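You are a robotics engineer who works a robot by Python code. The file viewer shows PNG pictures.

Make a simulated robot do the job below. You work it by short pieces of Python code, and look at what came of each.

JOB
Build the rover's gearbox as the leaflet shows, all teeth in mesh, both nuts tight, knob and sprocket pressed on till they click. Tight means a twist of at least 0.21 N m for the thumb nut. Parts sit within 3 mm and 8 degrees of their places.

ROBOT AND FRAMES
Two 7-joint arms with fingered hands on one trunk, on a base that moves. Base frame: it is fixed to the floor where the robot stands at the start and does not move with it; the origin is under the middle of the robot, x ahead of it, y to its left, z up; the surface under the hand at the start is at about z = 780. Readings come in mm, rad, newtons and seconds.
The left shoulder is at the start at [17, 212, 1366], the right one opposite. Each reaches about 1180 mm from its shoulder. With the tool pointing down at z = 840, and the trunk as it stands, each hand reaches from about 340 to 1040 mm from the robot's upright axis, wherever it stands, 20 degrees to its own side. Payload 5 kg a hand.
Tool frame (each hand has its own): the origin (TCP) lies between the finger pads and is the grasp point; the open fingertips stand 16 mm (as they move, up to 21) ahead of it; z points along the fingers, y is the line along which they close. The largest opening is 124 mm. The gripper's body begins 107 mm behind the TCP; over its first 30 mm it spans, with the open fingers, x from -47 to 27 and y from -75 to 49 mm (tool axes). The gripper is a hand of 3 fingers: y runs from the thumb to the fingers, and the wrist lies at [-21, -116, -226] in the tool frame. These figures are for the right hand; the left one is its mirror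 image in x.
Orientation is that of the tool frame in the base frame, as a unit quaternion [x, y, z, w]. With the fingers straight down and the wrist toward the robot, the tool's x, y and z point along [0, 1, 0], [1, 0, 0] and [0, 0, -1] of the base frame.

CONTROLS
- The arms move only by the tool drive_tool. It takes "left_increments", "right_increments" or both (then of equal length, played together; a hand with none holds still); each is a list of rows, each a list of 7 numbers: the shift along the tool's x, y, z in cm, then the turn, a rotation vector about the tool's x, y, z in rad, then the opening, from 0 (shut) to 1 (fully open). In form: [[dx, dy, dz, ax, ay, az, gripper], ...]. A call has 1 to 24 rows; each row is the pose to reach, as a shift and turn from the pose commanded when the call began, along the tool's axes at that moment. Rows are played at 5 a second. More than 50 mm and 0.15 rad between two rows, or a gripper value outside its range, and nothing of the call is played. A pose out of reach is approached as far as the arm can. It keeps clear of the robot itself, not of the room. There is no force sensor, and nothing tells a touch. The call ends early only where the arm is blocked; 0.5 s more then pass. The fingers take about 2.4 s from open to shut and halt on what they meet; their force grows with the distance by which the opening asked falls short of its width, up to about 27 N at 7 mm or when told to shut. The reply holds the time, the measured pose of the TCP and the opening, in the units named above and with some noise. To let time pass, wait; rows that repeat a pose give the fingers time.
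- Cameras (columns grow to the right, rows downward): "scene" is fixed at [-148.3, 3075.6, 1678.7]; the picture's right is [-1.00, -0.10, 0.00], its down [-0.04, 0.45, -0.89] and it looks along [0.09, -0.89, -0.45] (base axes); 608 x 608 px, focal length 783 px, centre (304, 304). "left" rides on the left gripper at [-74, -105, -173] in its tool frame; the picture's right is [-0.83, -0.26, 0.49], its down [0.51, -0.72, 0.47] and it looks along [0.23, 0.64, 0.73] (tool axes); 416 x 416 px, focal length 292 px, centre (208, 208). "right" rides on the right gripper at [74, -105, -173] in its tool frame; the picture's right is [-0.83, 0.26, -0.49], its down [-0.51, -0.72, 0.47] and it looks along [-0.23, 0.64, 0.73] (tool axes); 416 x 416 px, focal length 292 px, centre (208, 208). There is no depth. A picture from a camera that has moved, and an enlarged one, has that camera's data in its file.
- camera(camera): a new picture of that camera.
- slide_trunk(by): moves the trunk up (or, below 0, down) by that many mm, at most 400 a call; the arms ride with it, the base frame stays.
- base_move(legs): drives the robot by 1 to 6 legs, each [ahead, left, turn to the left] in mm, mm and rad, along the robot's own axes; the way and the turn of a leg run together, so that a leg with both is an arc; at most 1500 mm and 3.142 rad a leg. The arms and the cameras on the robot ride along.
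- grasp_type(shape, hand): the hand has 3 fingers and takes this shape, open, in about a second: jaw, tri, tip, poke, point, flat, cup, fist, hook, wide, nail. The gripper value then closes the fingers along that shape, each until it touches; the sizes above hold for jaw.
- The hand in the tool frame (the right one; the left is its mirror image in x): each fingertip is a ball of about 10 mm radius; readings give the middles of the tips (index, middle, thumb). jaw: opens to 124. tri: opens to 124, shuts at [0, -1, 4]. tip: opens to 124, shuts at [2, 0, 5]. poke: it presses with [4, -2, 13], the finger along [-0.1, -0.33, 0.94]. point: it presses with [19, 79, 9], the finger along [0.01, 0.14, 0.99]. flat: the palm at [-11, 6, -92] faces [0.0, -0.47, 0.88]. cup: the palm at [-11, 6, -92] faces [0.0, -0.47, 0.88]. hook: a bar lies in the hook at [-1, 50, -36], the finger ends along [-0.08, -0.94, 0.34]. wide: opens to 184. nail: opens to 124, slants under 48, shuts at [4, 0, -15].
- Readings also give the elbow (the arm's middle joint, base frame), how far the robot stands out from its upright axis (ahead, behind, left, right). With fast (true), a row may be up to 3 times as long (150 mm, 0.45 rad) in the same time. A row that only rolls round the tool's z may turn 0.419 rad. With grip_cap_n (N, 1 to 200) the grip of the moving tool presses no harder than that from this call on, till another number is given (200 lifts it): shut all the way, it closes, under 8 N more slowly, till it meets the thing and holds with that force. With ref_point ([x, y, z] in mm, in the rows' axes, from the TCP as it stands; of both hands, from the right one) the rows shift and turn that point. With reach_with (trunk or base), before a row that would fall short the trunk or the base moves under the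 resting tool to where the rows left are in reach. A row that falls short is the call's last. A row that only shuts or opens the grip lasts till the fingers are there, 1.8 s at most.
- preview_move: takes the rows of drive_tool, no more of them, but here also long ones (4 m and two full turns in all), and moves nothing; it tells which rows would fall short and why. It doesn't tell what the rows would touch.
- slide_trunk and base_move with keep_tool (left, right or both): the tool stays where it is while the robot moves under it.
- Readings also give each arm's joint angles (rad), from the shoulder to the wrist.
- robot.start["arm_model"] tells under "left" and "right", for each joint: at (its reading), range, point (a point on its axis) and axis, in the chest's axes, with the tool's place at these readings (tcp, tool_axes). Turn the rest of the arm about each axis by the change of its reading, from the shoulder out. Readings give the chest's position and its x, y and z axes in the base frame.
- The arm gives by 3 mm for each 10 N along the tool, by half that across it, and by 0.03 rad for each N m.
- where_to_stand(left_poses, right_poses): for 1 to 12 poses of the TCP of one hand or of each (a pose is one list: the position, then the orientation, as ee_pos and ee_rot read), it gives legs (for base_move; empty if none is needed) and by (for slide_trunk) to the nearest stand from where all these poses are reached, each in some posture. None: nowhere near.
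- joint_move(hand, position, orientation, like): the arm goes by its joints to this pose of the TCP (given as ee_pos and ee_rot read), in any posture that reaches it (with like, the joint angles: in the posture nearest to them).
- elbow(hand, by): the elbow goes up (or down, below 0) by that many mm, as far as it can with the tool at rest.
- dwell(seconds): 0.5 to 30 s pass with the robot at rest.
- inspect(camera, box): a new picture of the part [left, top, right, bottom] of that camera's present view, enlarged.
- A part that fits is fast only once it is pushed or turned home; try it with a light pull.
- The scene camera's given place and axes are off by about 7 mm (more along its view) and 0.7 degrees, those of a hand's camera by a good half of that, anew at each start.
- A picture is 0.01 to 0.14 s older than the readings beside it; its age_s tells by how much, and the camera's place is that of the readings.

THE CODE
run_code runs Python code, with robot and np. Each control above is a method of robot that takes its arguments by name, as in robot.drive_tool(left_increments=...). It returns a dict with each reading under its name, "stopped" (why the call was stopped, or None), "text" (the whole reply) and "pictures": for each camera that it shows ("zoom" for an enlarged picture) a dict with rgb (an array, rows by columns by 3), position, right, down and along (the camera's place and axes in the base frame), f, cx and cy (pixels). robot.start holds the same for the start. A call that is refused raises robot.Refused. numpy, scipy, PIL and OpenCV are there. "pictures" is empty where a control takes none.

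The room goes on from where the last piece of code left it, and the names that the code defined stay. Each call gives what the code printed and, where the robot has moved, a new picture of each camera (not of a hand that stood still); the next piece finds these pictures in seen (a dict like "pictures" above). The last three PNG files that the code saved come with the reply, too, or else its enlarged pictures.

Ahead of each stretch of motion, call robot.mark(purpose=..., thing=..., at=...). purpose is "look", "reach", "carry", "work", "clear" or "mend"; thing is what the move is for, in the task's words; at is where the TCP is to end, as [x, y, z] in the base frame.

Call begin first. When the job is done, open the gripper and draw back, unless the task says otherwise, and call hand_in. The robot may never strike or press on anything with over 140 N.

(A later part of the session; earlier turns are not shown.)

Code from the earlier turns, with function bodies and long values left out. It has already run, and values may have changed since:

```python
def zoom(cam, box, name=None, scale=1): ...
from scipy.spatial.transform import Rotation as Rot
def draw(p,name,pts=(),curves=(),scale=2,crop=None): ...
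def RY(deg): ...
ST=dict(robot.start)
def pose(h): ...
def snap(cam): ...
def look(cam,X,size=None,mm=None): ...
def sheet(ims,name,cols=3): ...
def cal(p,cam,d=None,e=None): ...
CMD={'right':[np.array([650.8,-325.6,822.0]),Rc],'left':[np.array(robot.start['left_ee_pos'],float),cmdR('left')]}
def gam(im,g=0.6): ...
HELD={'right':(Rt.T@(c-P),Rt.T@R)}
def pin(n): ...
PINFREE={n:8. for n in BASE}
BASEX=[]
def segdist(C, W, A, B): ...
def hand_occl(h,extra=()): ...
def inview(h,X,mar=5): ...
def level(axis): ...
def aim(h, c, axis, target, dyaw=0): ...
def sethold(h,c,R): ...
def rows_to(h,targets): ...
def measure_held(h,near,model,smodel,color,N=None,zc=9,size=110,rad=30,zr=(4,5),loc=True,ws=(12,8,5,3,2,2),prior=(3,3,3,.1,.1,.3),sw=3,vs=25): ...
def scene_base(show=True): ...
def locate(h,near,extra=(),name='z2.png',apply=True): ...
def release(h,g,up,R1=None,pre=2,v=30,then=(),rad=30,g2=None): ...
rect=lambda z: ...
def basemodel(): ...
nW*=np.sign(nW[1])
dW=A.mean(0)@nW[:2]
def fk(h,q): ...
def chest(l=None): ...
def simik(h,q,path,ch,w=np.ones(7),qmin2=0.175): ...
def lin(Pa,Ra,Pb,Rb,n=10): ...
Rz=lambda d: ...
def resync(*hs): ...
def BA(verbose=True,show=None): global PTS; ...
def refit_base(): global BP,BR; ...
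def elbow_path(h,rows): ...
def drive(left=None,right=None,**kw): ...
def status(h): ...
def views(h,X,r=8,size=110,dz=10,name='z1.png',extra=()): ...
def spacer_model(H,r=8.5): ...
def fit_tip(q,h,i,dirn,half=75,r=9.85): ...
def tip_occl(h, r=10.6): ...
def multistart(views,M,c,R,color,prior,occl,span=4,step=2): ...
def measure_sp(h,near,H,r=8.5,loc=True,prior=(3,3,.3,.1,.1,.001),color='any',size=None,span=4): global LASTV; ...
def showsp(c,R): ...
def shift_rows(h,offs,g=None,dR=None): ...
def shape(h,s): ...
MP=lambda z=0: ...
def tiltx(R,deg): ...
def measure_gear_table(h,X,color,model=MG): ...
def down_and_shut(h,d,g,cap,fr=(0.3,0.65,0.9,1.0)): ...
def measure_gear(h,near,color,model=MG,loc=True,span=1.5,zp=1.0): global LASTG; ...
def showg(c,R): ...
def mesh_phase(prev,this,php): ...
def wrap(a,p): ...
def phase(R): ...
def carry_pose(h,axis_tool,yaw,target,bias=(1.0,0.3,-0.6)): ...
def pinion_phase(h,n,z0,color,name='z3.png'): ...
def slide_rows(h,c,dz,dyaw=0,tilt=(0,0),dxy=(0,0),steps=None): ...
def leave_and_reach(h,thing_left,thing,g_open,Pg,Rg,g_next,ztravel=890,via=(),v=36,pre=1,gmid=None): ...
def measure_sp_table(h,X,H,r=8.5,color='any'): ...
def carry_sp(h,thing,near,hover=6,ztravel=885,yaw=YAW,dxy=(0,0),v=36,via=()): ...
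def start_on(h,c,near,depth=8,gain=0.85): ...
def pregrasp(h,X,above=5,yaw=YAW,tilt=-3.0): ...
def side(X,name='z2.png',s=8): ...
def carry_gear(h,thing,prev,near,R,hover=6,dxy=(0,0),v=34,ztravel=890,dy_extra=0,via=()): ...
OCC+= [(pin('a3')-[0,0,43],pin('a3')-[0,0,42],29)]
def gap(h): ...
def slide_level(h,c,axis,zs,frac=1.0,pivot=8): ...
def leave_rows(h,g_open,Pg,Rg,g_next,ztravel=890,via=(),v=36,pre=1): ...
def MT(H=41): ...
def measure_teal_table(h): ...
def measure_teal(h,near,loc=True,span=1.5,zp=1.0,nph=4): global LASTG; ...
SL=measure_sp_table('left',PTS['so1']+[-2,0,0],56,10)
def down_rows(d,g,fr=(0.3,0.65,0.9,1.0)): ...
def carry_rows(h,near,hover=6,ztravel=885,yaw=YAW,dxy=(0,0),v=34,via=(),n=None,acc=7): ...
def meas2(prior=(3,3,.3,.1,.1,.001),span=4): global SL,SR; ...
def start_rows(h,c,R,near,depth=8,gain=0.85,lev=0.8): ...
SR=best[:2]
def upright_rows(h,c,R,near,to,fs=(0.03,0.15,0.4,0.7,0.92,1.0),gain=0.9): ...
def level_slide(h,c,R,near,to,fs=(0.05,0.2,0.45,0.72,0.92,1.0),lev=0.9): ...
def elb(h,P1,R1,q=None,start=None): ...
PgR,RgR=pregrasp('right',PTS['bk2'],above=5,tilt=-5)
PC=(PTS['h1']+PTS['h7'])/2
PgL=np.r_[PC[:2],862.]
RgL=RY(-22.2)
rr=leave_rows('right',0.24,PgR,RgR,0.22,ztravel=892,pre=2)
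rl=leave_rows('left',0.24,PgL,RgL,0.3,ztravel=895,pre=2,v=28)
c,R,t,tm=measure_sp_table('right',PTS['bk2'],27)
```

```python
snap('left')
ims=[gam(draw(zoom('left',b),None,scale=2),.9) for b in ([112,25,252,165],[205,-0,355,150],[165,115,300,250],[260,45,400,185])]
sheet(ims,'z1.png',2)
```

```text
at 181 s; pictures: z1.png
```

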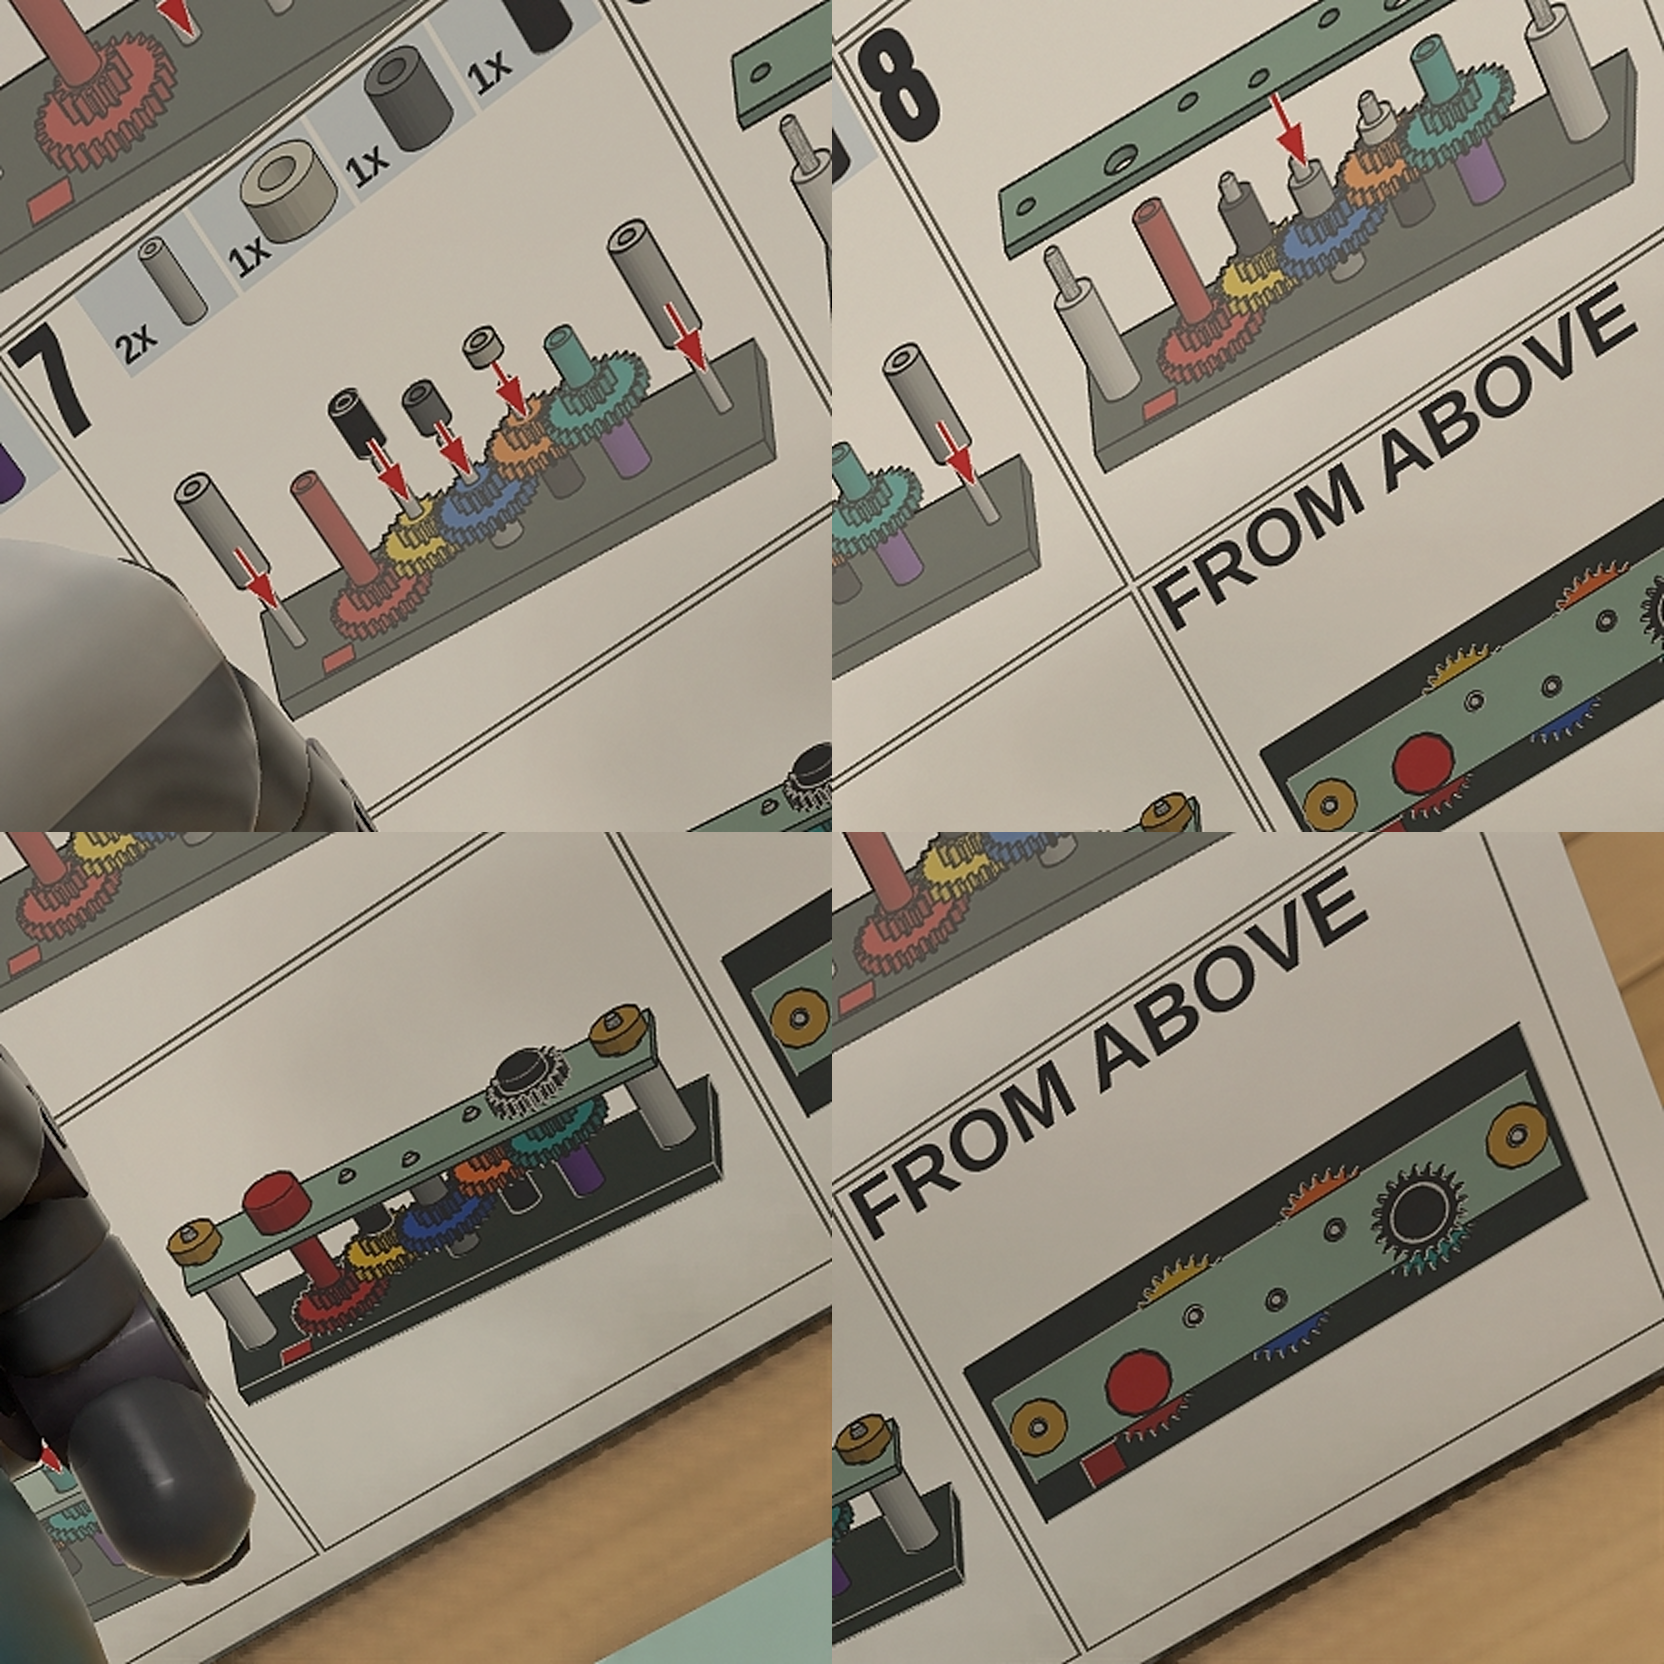

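```python
d=t-np.array([3.5,0.6,-19.5]); print(d)
down_and_shut('right',d,0.22,5); print(gap('right'))
P,Rt=pose('right'); HELD['right']=(Rt.T@(c-P),Rt.T@R)
c,R=measure_sp('right',None,27,loc=False,span=2)
if 30<gap('right')<35 and abs(R[2,2])>0.997:
    carry_sp('right','black spacer','a2',hover=6,ztravel=888)
    c,R=measure_sp('right','a2',27)
```

```text
[-0.57 -1.24 19.6 ]
right t 183.2 P [ 501.9 -389.7  788.4] err [ 2.28  0.97 -1.56] yaw -21.95 z-axis [ 82.8 -33.3] open 11.5 tips [[5.9, 12.7, -15.6], [-13.1, -4.9, -60.5], [2.8, -18.8, -17.0]] elbow-wall 187
31.5
hand only [ 499.74 -384.4   779.91] [-4.46  5.97] 104 118
in tool [ 4.11 -4.73  8.1 ] [   3.91   82.87 -996.55]
right t 187.3 P [680.5 -72.6 873.9] err [ 1.95  0.45 -0.51] yaw -22.22 z-axis [ 81.  -27.4] open 8.4 tips [[6.0, 12.7, -13.9], [-13.1, -4.8, -68.8], [2.8, -18.8, -17.0]] elbow-wall 366
base seen off by [-0.23 -0.82  0.13] [-2.82  1.86 -2.48] 222 242
tool vs command [ 2.16  1.23 -0.65] [ 3.1  -4.7  -1.08]
hand only [1.04 0.28 6.39] [8.44 0.18] 105 112
in tool [ 3.86 -4.59  8.08] [  11.88   93.77 -995.52]
at 187 s; pictures: scene, right, z1.png
```

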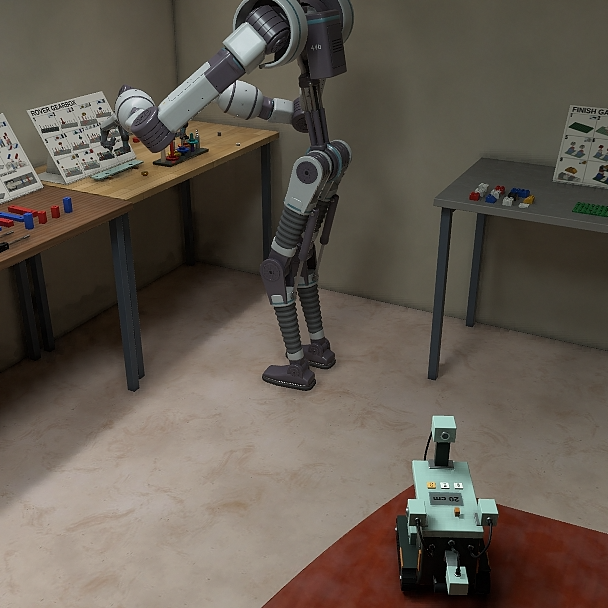

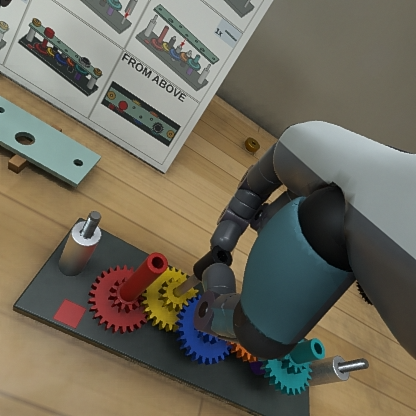

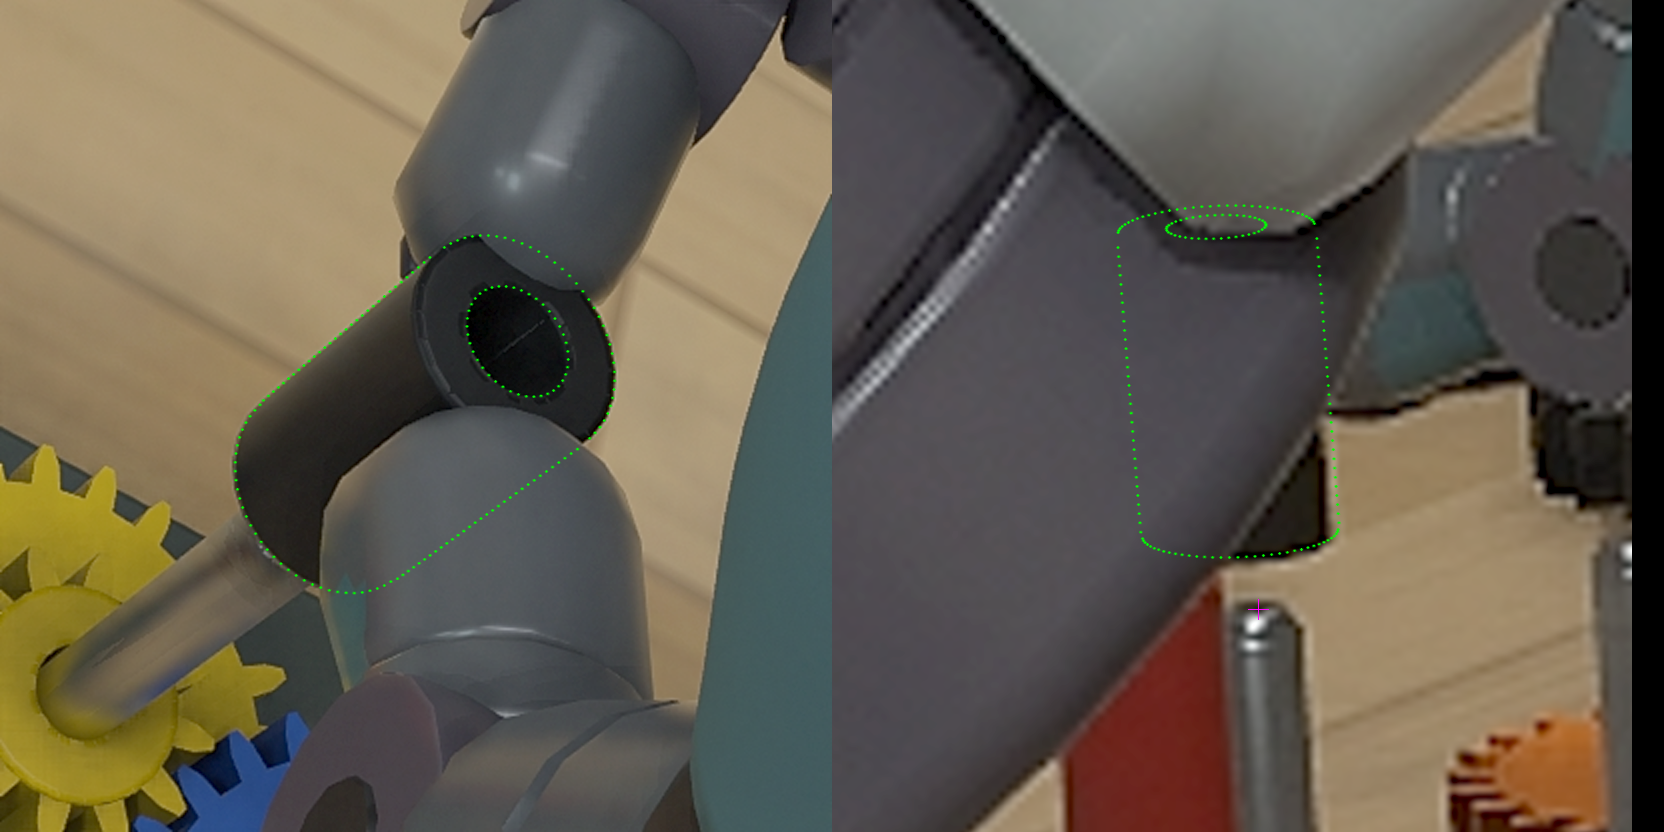

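```python
start_on('right',c+[0.7,-0.2,0],'a2')
c,R=measure_sp('right','a2',27,prior=(3,3,1.5,.1,.1,.001),span=2)
d=c-pin('a2')
if d[2]<-5.5 and np.hypot(*d[:2])<1.6:
    drive(right=upright_rows('right',c,R,'a2',34,fs=(0.12,0.4,0.72,0.93,1.0),gain=0.5)); status('right')
    c,R=measure_sp('right','a2',27,prior=(3,3,1.5,.1,.1,.001),span=2)
```

```text
right t 188.6 P [678.2 -73.4 859.6] err [ 1.13 -0.28 -0.42] yaw -22.28 z-axis [ 77.1 -25.2] open 8.4 tips [[6.0, 12.7, -13.9], [-13.1, -4.8, -68.8], [2.8, -18.8, -17.0]] elbow-wall 363
base seen off by [ 0.64  0.18 -0.74] [4.02 2.43 4.72] 158 160
tool vs command [ 0.45 -0.45  0.35] [-1.47 -1.35 -9.35]
hand only [-1.4   0.6  -7.86] [ -5.66 -15.59] 100 108
in tool [ 6.07 -4.79  8.91] [ -13.51   85.41 -996.25]
right shift [ 0.75 -0.16]
right t 189.9 P [679.  -72.8 833.5] err [ 1.18  0.48 -0.37] yaw -22.12 z-axis [ 81.  -27.3] open 8.3 tips [[6.0, 12.7, -13.9], [-13.1, -4.8, -68.8], [2.8, -18.8, -17.0]] elbow-wall 367
base seen off by [2.1  0.88 1.15] [1.52 2.05 5.77] 165 169
tool vs command [-0.9  -0.44 -1.51] [-1.3  -4.83 -7.66]
hand only [ -0.29  -0.04 -34.89] [ 2.21 -3.35] 93 104
in tool [ 6.27 -2.96  8.09] [   2.27   91.13 -995.84]
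at 190 s; pictures: scene, right, z1.png
```

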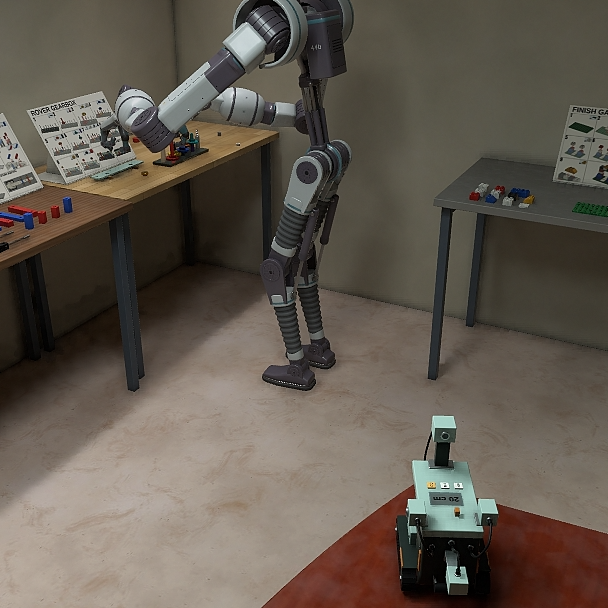

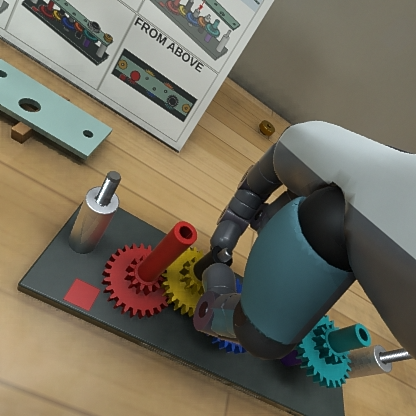

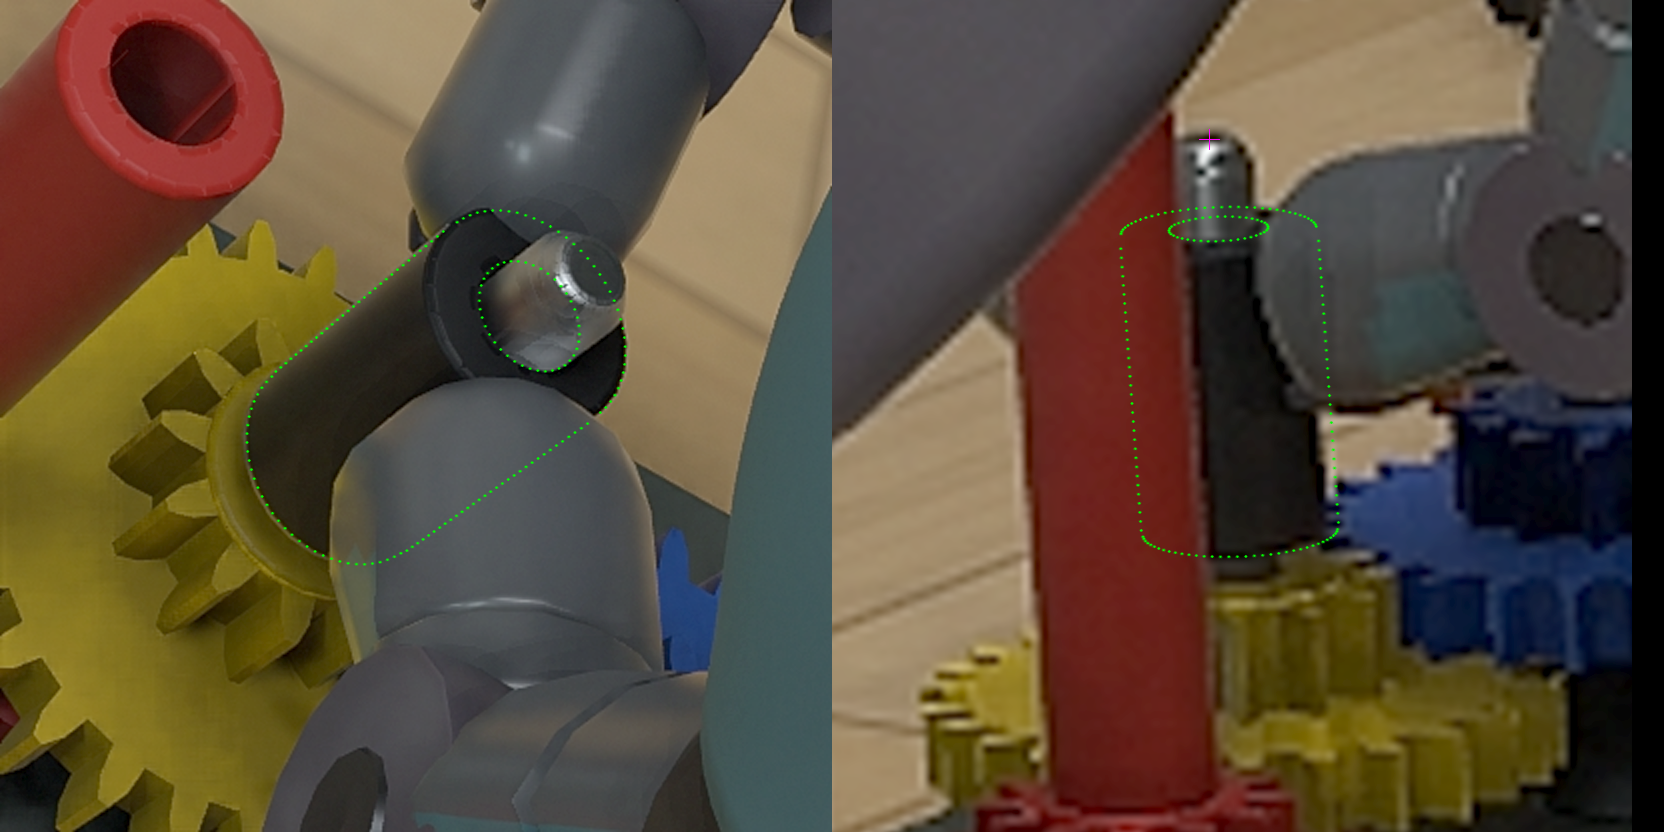

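```python
PINFREE['a2']=57; OCC.append((np.r_[pin('a2')[:2],820],np.r_[pin('a2')[:2],845],9.5))
Pg,Rg=pregrasp('right',PTS['gr2'],above=5,tilt=-5)
leave_and_reach('right','black spacer','grey spacer',0.2,Pg,Rg,0.22,ztravel=892,v=40)
c,R,t,tm=measure_sp_table('right',PTS['gr2'],18)
print(BASEX)
```

```text
right t 194.9 P [ 571.3 -498.4  800.1] err [ 1.56 -1.27 -0.56] yaw -21.94 z-axis [ 79.5 -35.6] open 27.9 tips [[4.1, 23.9, -15.2], [-12.6, -4.1, -57.3], [3.5, -25.5, -16.6]] elbow-wall 207
[ 571.11 -492.8   779.91] 97 122 top in tool [ 5.13 -2.46  1.97]
tips (array([  5.22,  24.15, -15.2 ]), np.float64(0.6486486486486487)) (array([  2.96, -24.25, -16.6 ]), np.float64(0.7575757575757576))
[]
at 195 s; pictures: scene, right, z1.png
```

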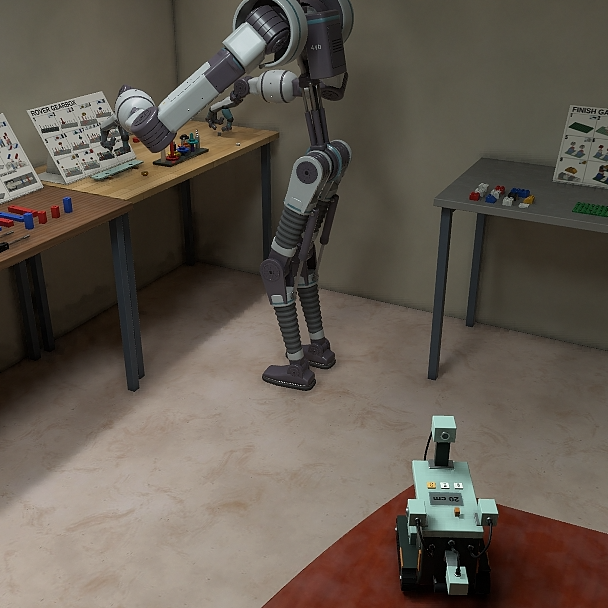

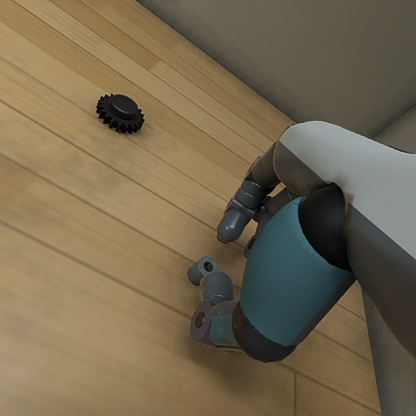

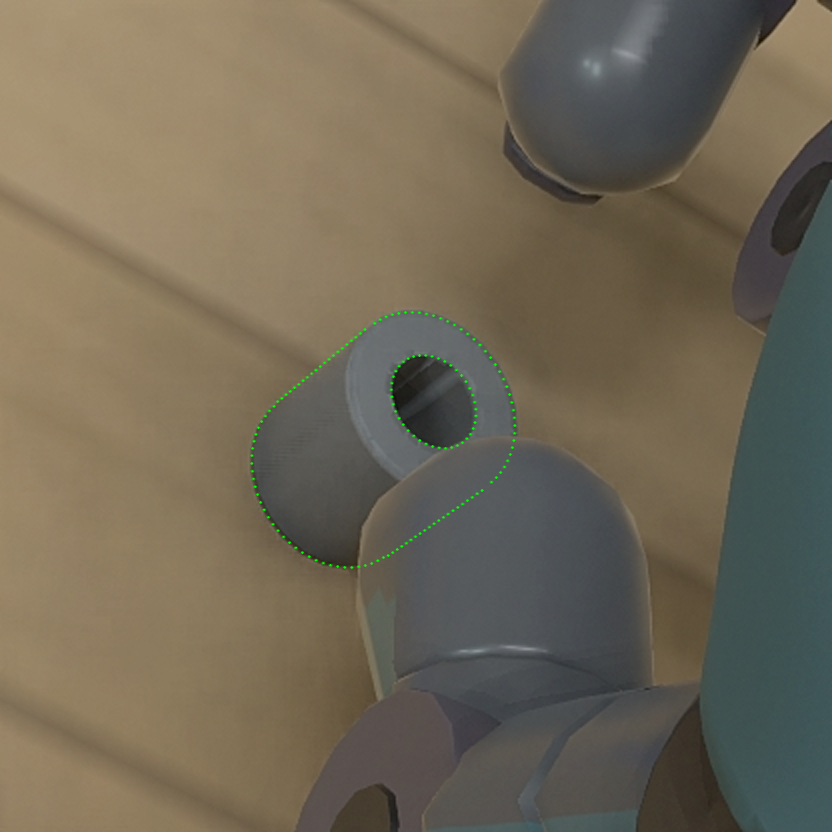

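```python
p=scene_base(); QS=[cal(look('right',PTS['spr']-[0,0,8],size=70),'right')]
sheet([gam(draw(QS[0],None,scale=2),.55)],'z3.png')
d=t-np.array([4.0,-0.3,-18.3]); print(d)
down_and_shut('right',d,0.22,5); print(gap('right'))
P,Rt=pose('right'); HELD['right']=(Rt.T@(c-P),Rt.T@R)
c,R=measure_sp('right',None,18,loc=False,span=2)
```

```text
base shift in scene px [(0.0, 0.0, 1.0), (-9.25, 4.0, 0.75), (-6.0, 6.5, 0.63), (0.0, 0.0, 0.98)]
[ 1.13 -2.16 20.27]
right t 197.4 P [ 570.3 -496.7  779.6] err [ 0.49 -0.76 -0.68] yaw -21.94 z-axis [ 79.5 -35.6] open 11.2 tips [[6.4, 12.3, -15.0], [-12.3, -5.5, -63.2], [3.1, -17.8, -16.5]] elbow-wall 212
30.1
hand only [ 570.47 -493.63  779.89] [ -7.32 -26.04] 73 82
in tool [ 2.91 -0.97 -0.38] [ -30.16   89.88 -995.5 ]
at 197 s; pictures: scene, right, z3.png, z1.png
```

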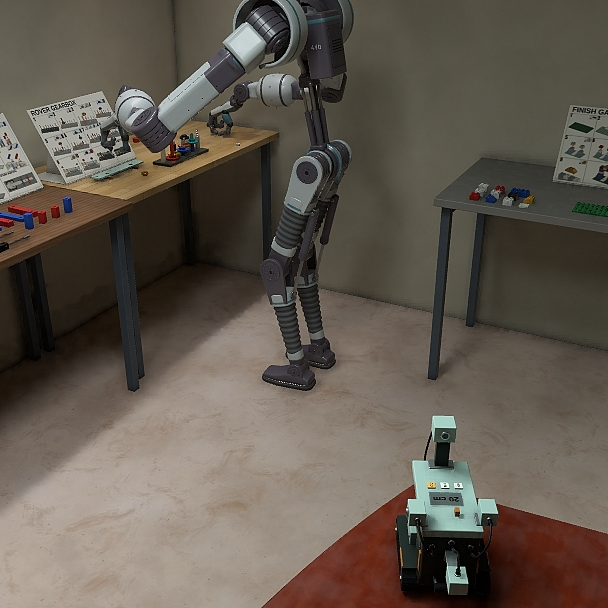

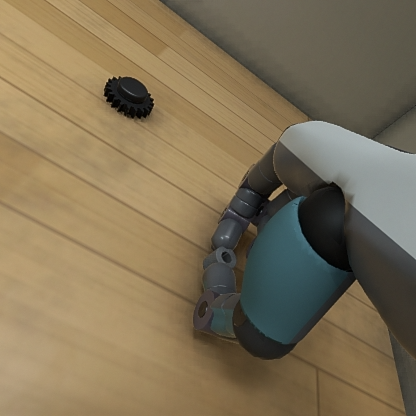

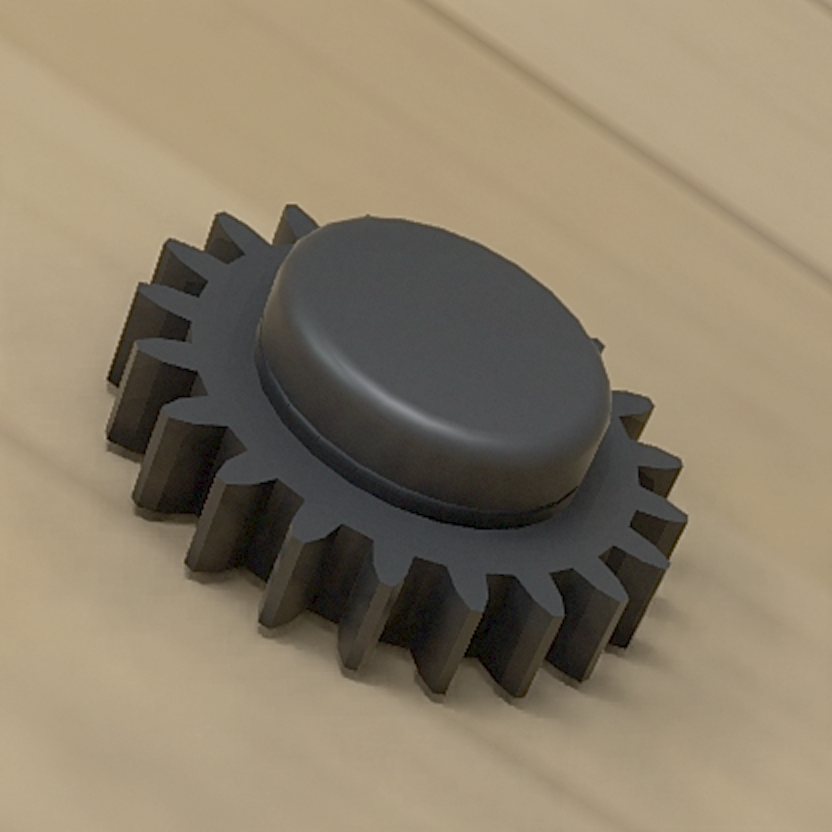

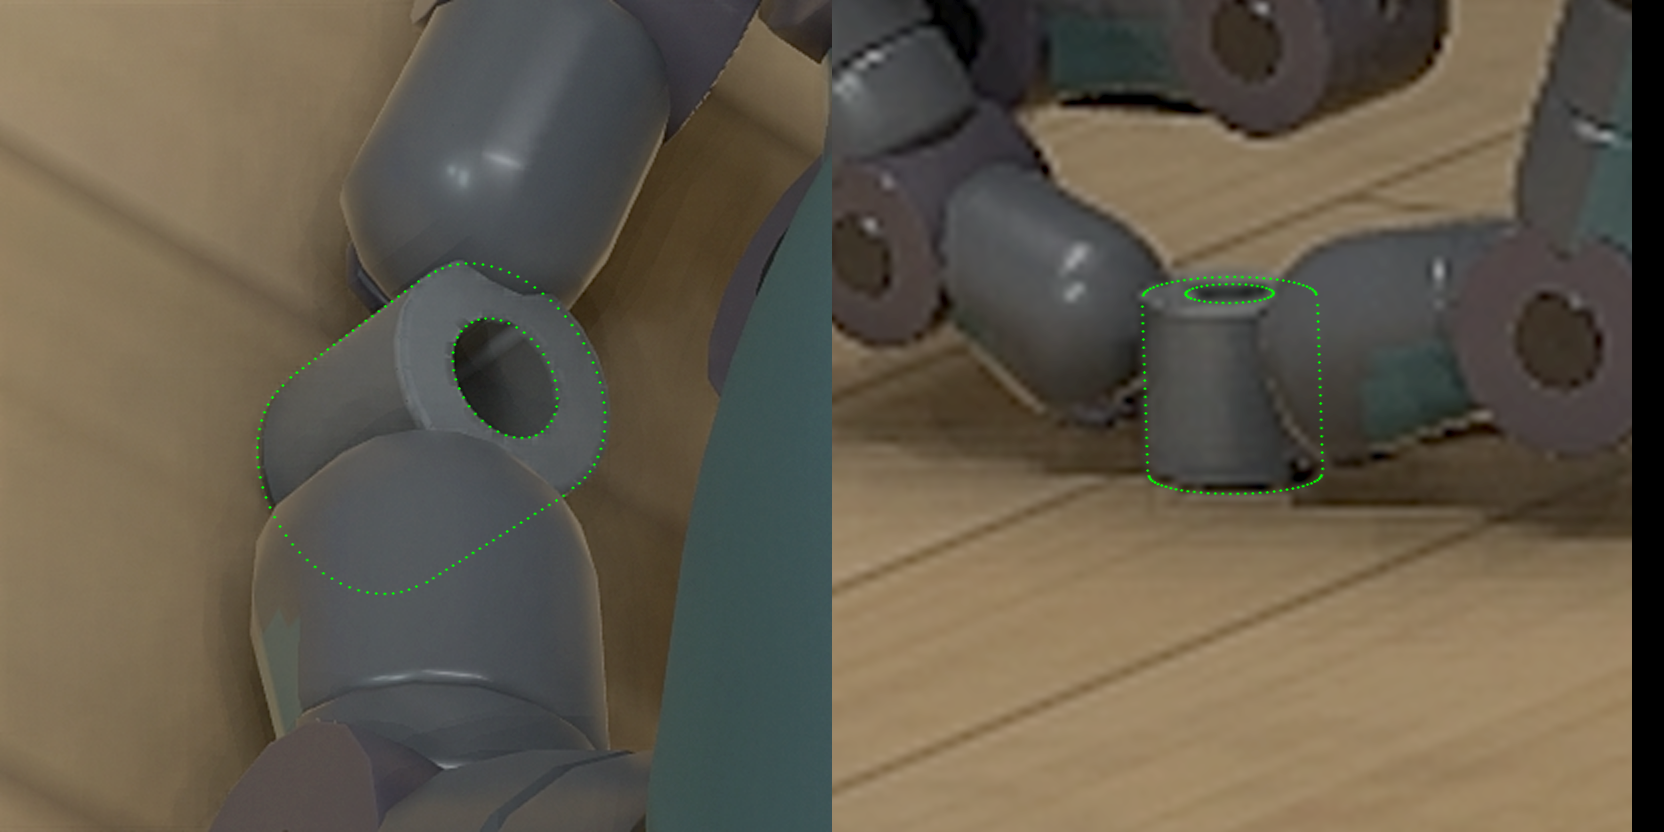

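```python
HELD['right']=(np.array([3.4,-2.2,-0.4]),tiltx(np.eye(3),0)@HELD['right'][1])
ax=np.array([-0.008,0.09,-1.0]); ax/=np.linalg.norm(ax); Rh=HELD['right'][1]; w=np.cross(Rh[:,2],ax); HELD['right']=(HELD['right'][0],Rot.from_rotvec(w).as_matrix()@Rh)
carry_sp('right','grey spacer','a3',hover=6,ztravel=890,v=40)
c,R=measure_sp('right','a3',18)
```

```text
right t 201.4 P [652.1 -98.7 865. ] err [ 1.81  0.89 -0.79] yaw -22.02 z-axis [ 83.4 -45. ] open 10.9 tips [[6.4, 12.3, -15.0], [-11.8, -4.1, -68.3], [3.1, -17.8, -16.5]] elbow-wall 336
base seen off by [0.04 1.02 0.71] [ 0.66  0.69 -0.7 ] 178 201
tool vs command [ 1.77 -0.13 -1.49] [-4.67 -3.99 -0.21]
hand only [ 0.4  -2.16  5.52] [-16.91 -22.33] 70 81
in tool [ 2.1  -1.86 -0.39] [ -37.84   87.73 -995.43]
at 201 s; pictures: scene, right, z1.png
```

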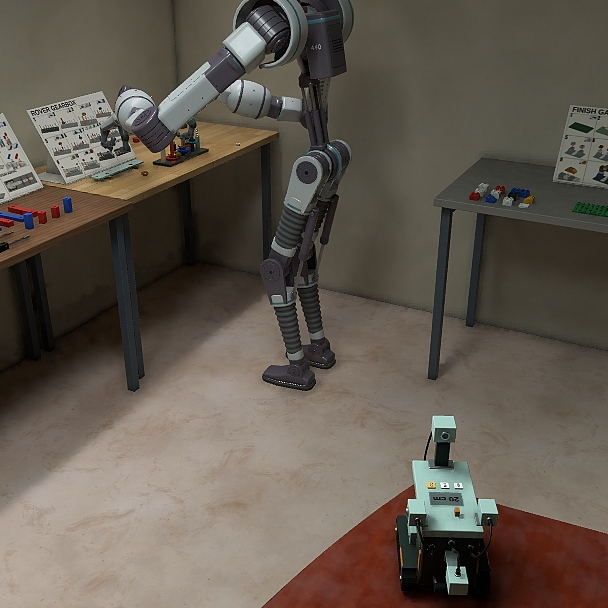

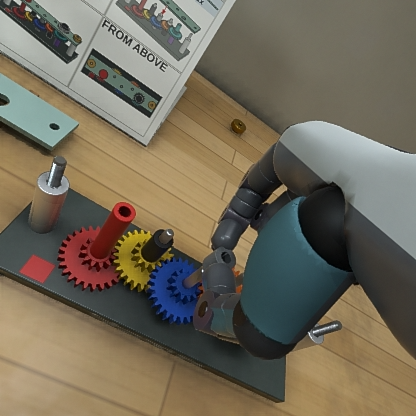

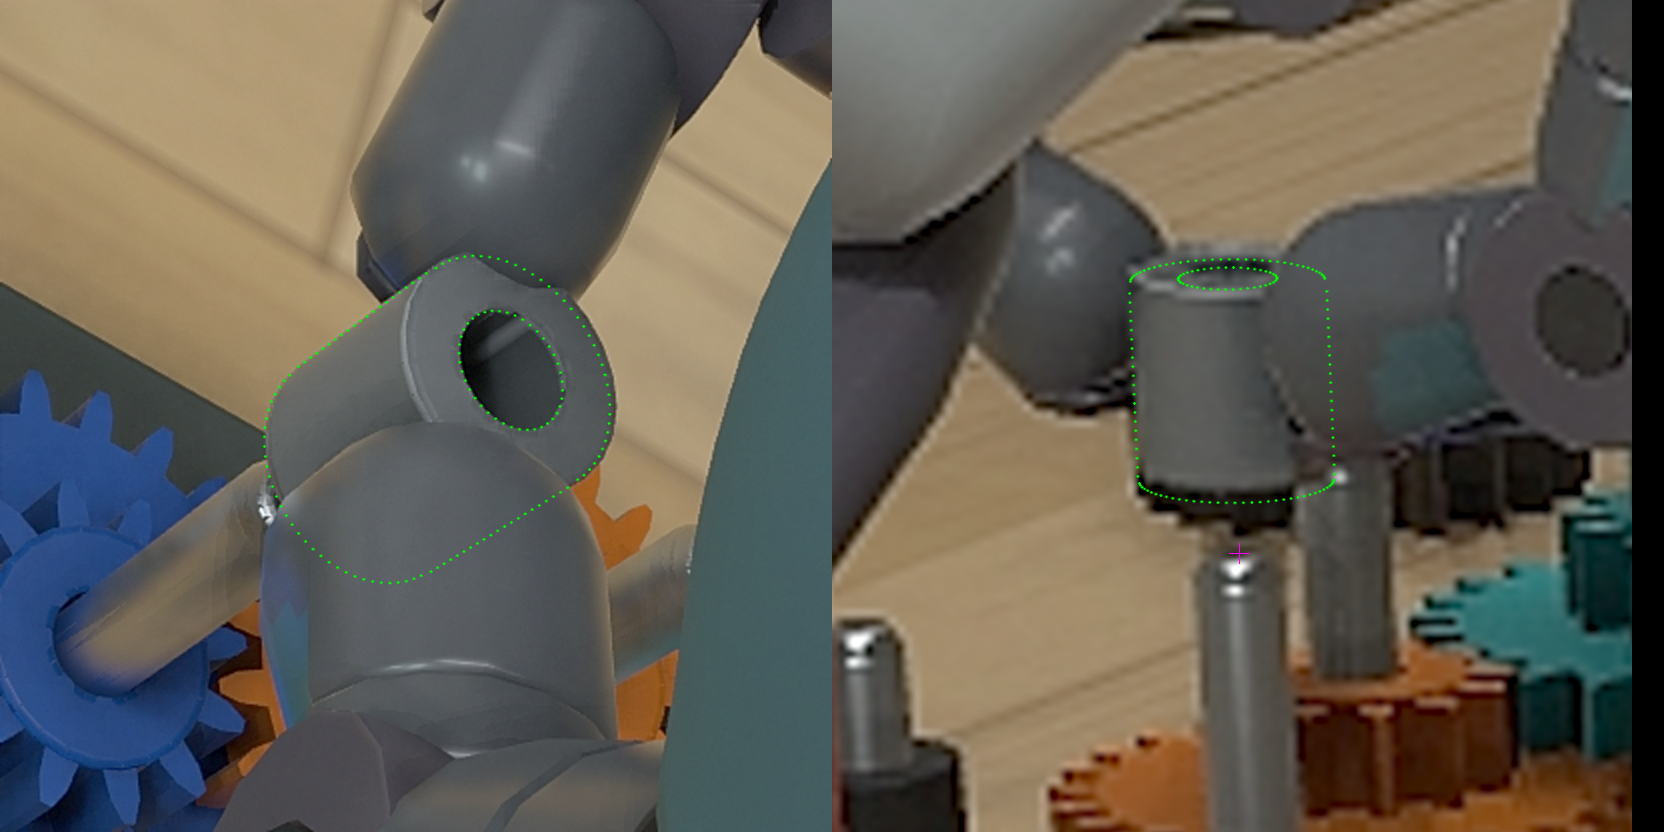

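```python
start_on('right',c+[-0.2,0.4,0.6],'a3')
c,R=measure_sp('right','a3',18,prior=(3,3,1.5,.1,.1,.001),span=2)
d=c-pin('a3')
if d[2]<-5.5 and np.hypot(*d[:2])<1.6:
    drive(right=upright_rows('right',c,R,'a3',24,fs=(0.15,0.5,0.85,1.0),gain=0.5)); status('right')
    c,R=measure_sp('right','a3',18,prior=(3,3,1.5,.1,.1,.001),span=2)
```

```text
right t 202.8 P [651.  -96.6 850. ] err [ 0.88  1.49 -1.67] yaw -22.02 z-axis [ 82.3 -43.4] open 9.4 tips [[5.5, 14.2, -13.8], [-11.8, -4.1, -68.3], [3.1, -17.8, -16.5]] elbow-wall 340
base seen off by [ 0.44  0.54 -0.23] [-0.62  2.4  -0.66] 163 171
tool vs command [ 0.46  0.95 -1.44] [-1.73 -4.59 -0.21]
hand only [-1.9   1.26 -6.34] [ 1.84 -2.44] 89 96
in tool [ 2.55 -2.72 -2.68] [  -9.43   97.13 -995.23]
at 203 s; pictures: scene, right, z1.png
```

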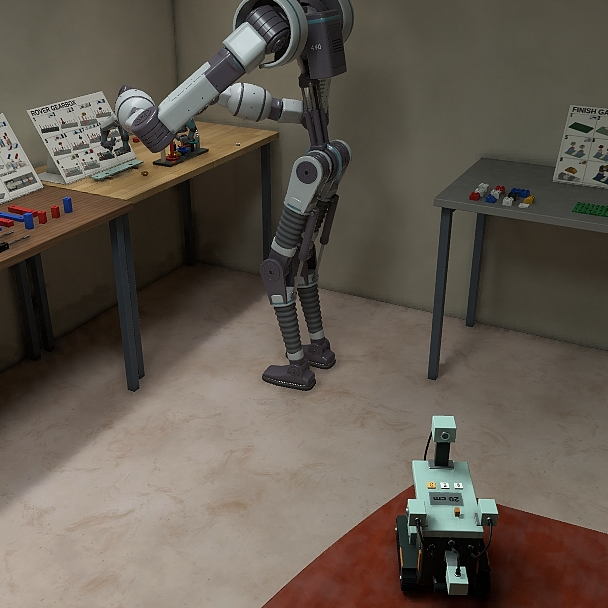

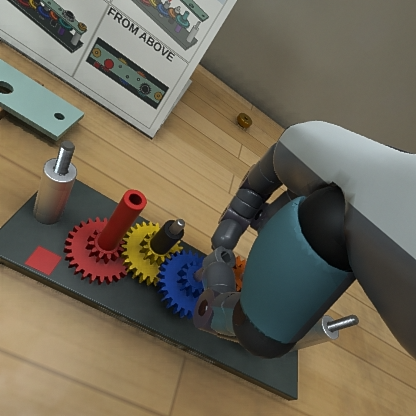

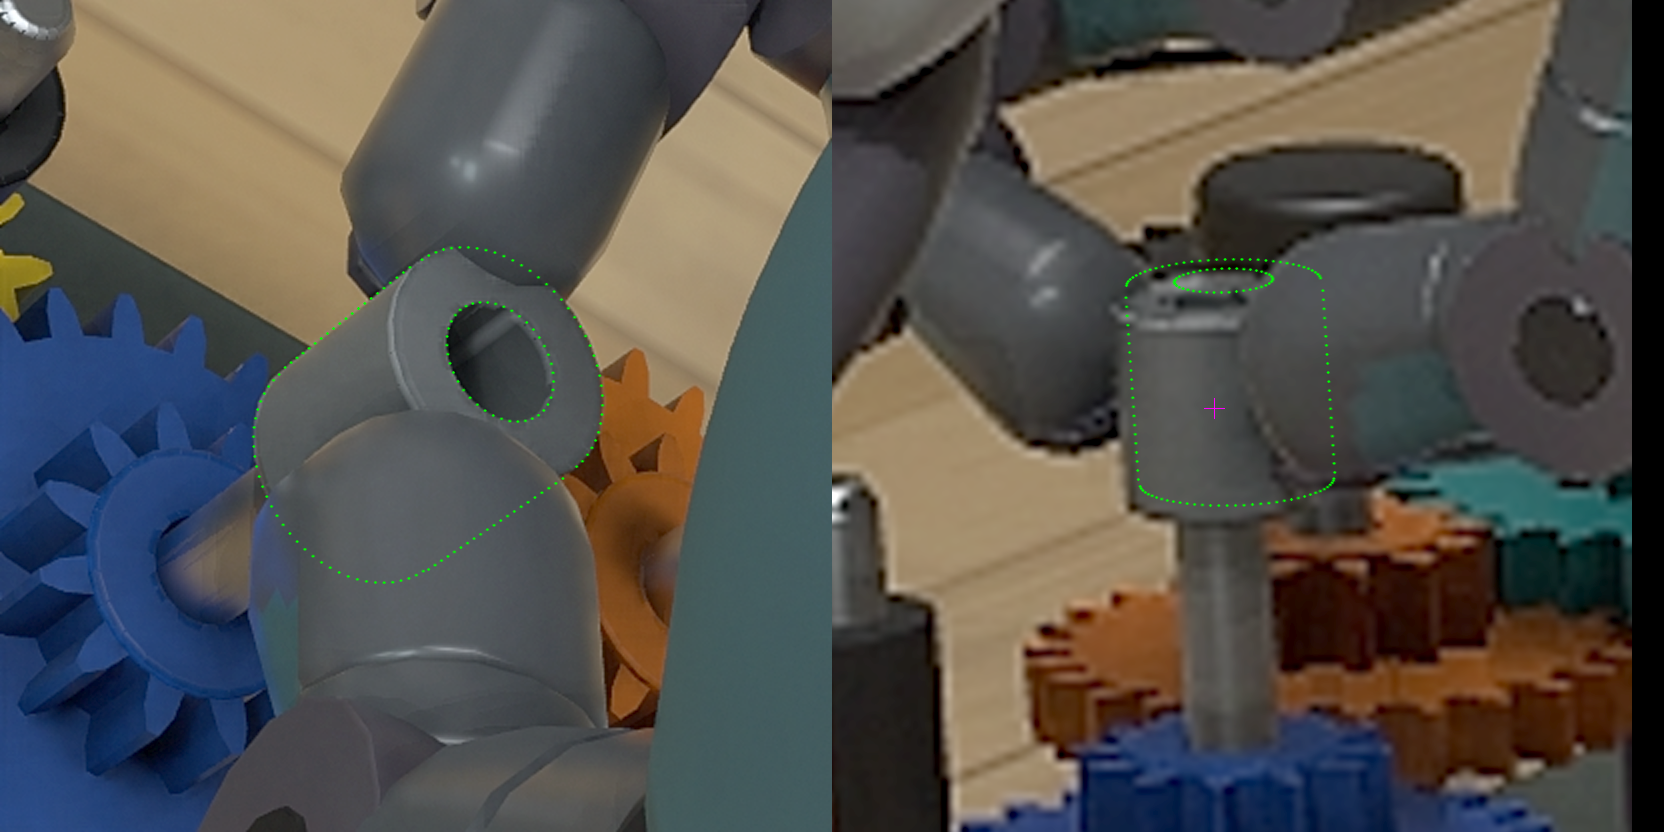

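```python
drive(right=shift_rows('right',[[0,0,-16*f] for f in (0.15,0.5,0.85,1.0)])); status('right')
side(pin('a3')-[0,0,30],s=6,name='z3.png')
PINFREE['a3']=57; OCC.append((np.r_[pin('a3')[:2],830],np.r_[pin('a3')[:2],845],9.5))
Pg,Rg=pregrasp('right',PTS['wh2'],above=6,tilt=-1.5)
leave_and_reach('right','grey spacer','white spacer',0.2,Pg,Rg,0.22,ztravel=892,v=40)
c,R,t,tm=measure_sp_table('right',PTS['wh2'],9)
side(pin('a3')-[0,0,30],s=4)
```

```text
right t 203.9 P [651.9 -98.4 834.8] err [ 1.78 -0.31 -0.87] yaw -22.02 z-axis [ 82.3 -43.4] open 8.0 tips [[5.4, 12.8, -13.8], [-11.8, -4.1, -68.3], [3.1, -17.8, -16.5]] elbow-wall 341
right t 208.4 P [ 454.9 -332.2  791.1] err [ 0.98  0.26 -1.56] yaw -21.92 z-axis [ 29.4 -11.5] open 27.2 tips [[4.2, 23.8, -14.3], [-12.2, -5.1, -56.7], [3.7, -23.6, -16.1]] elbow-wall 180
[ 455.35 -328.4   779.95] 71 87 top in tool [ 3.69 -1.07  2.12]
tips (array([  3.3 ,  26.07, -14.3 ]), np.float64(0.8)) (array([  1.47, -22.13, -16.1 ]), np.float64(0.9142857142857143))
at 208 s; pictures: scene, right, z3.png, z1.png, z2.png
```

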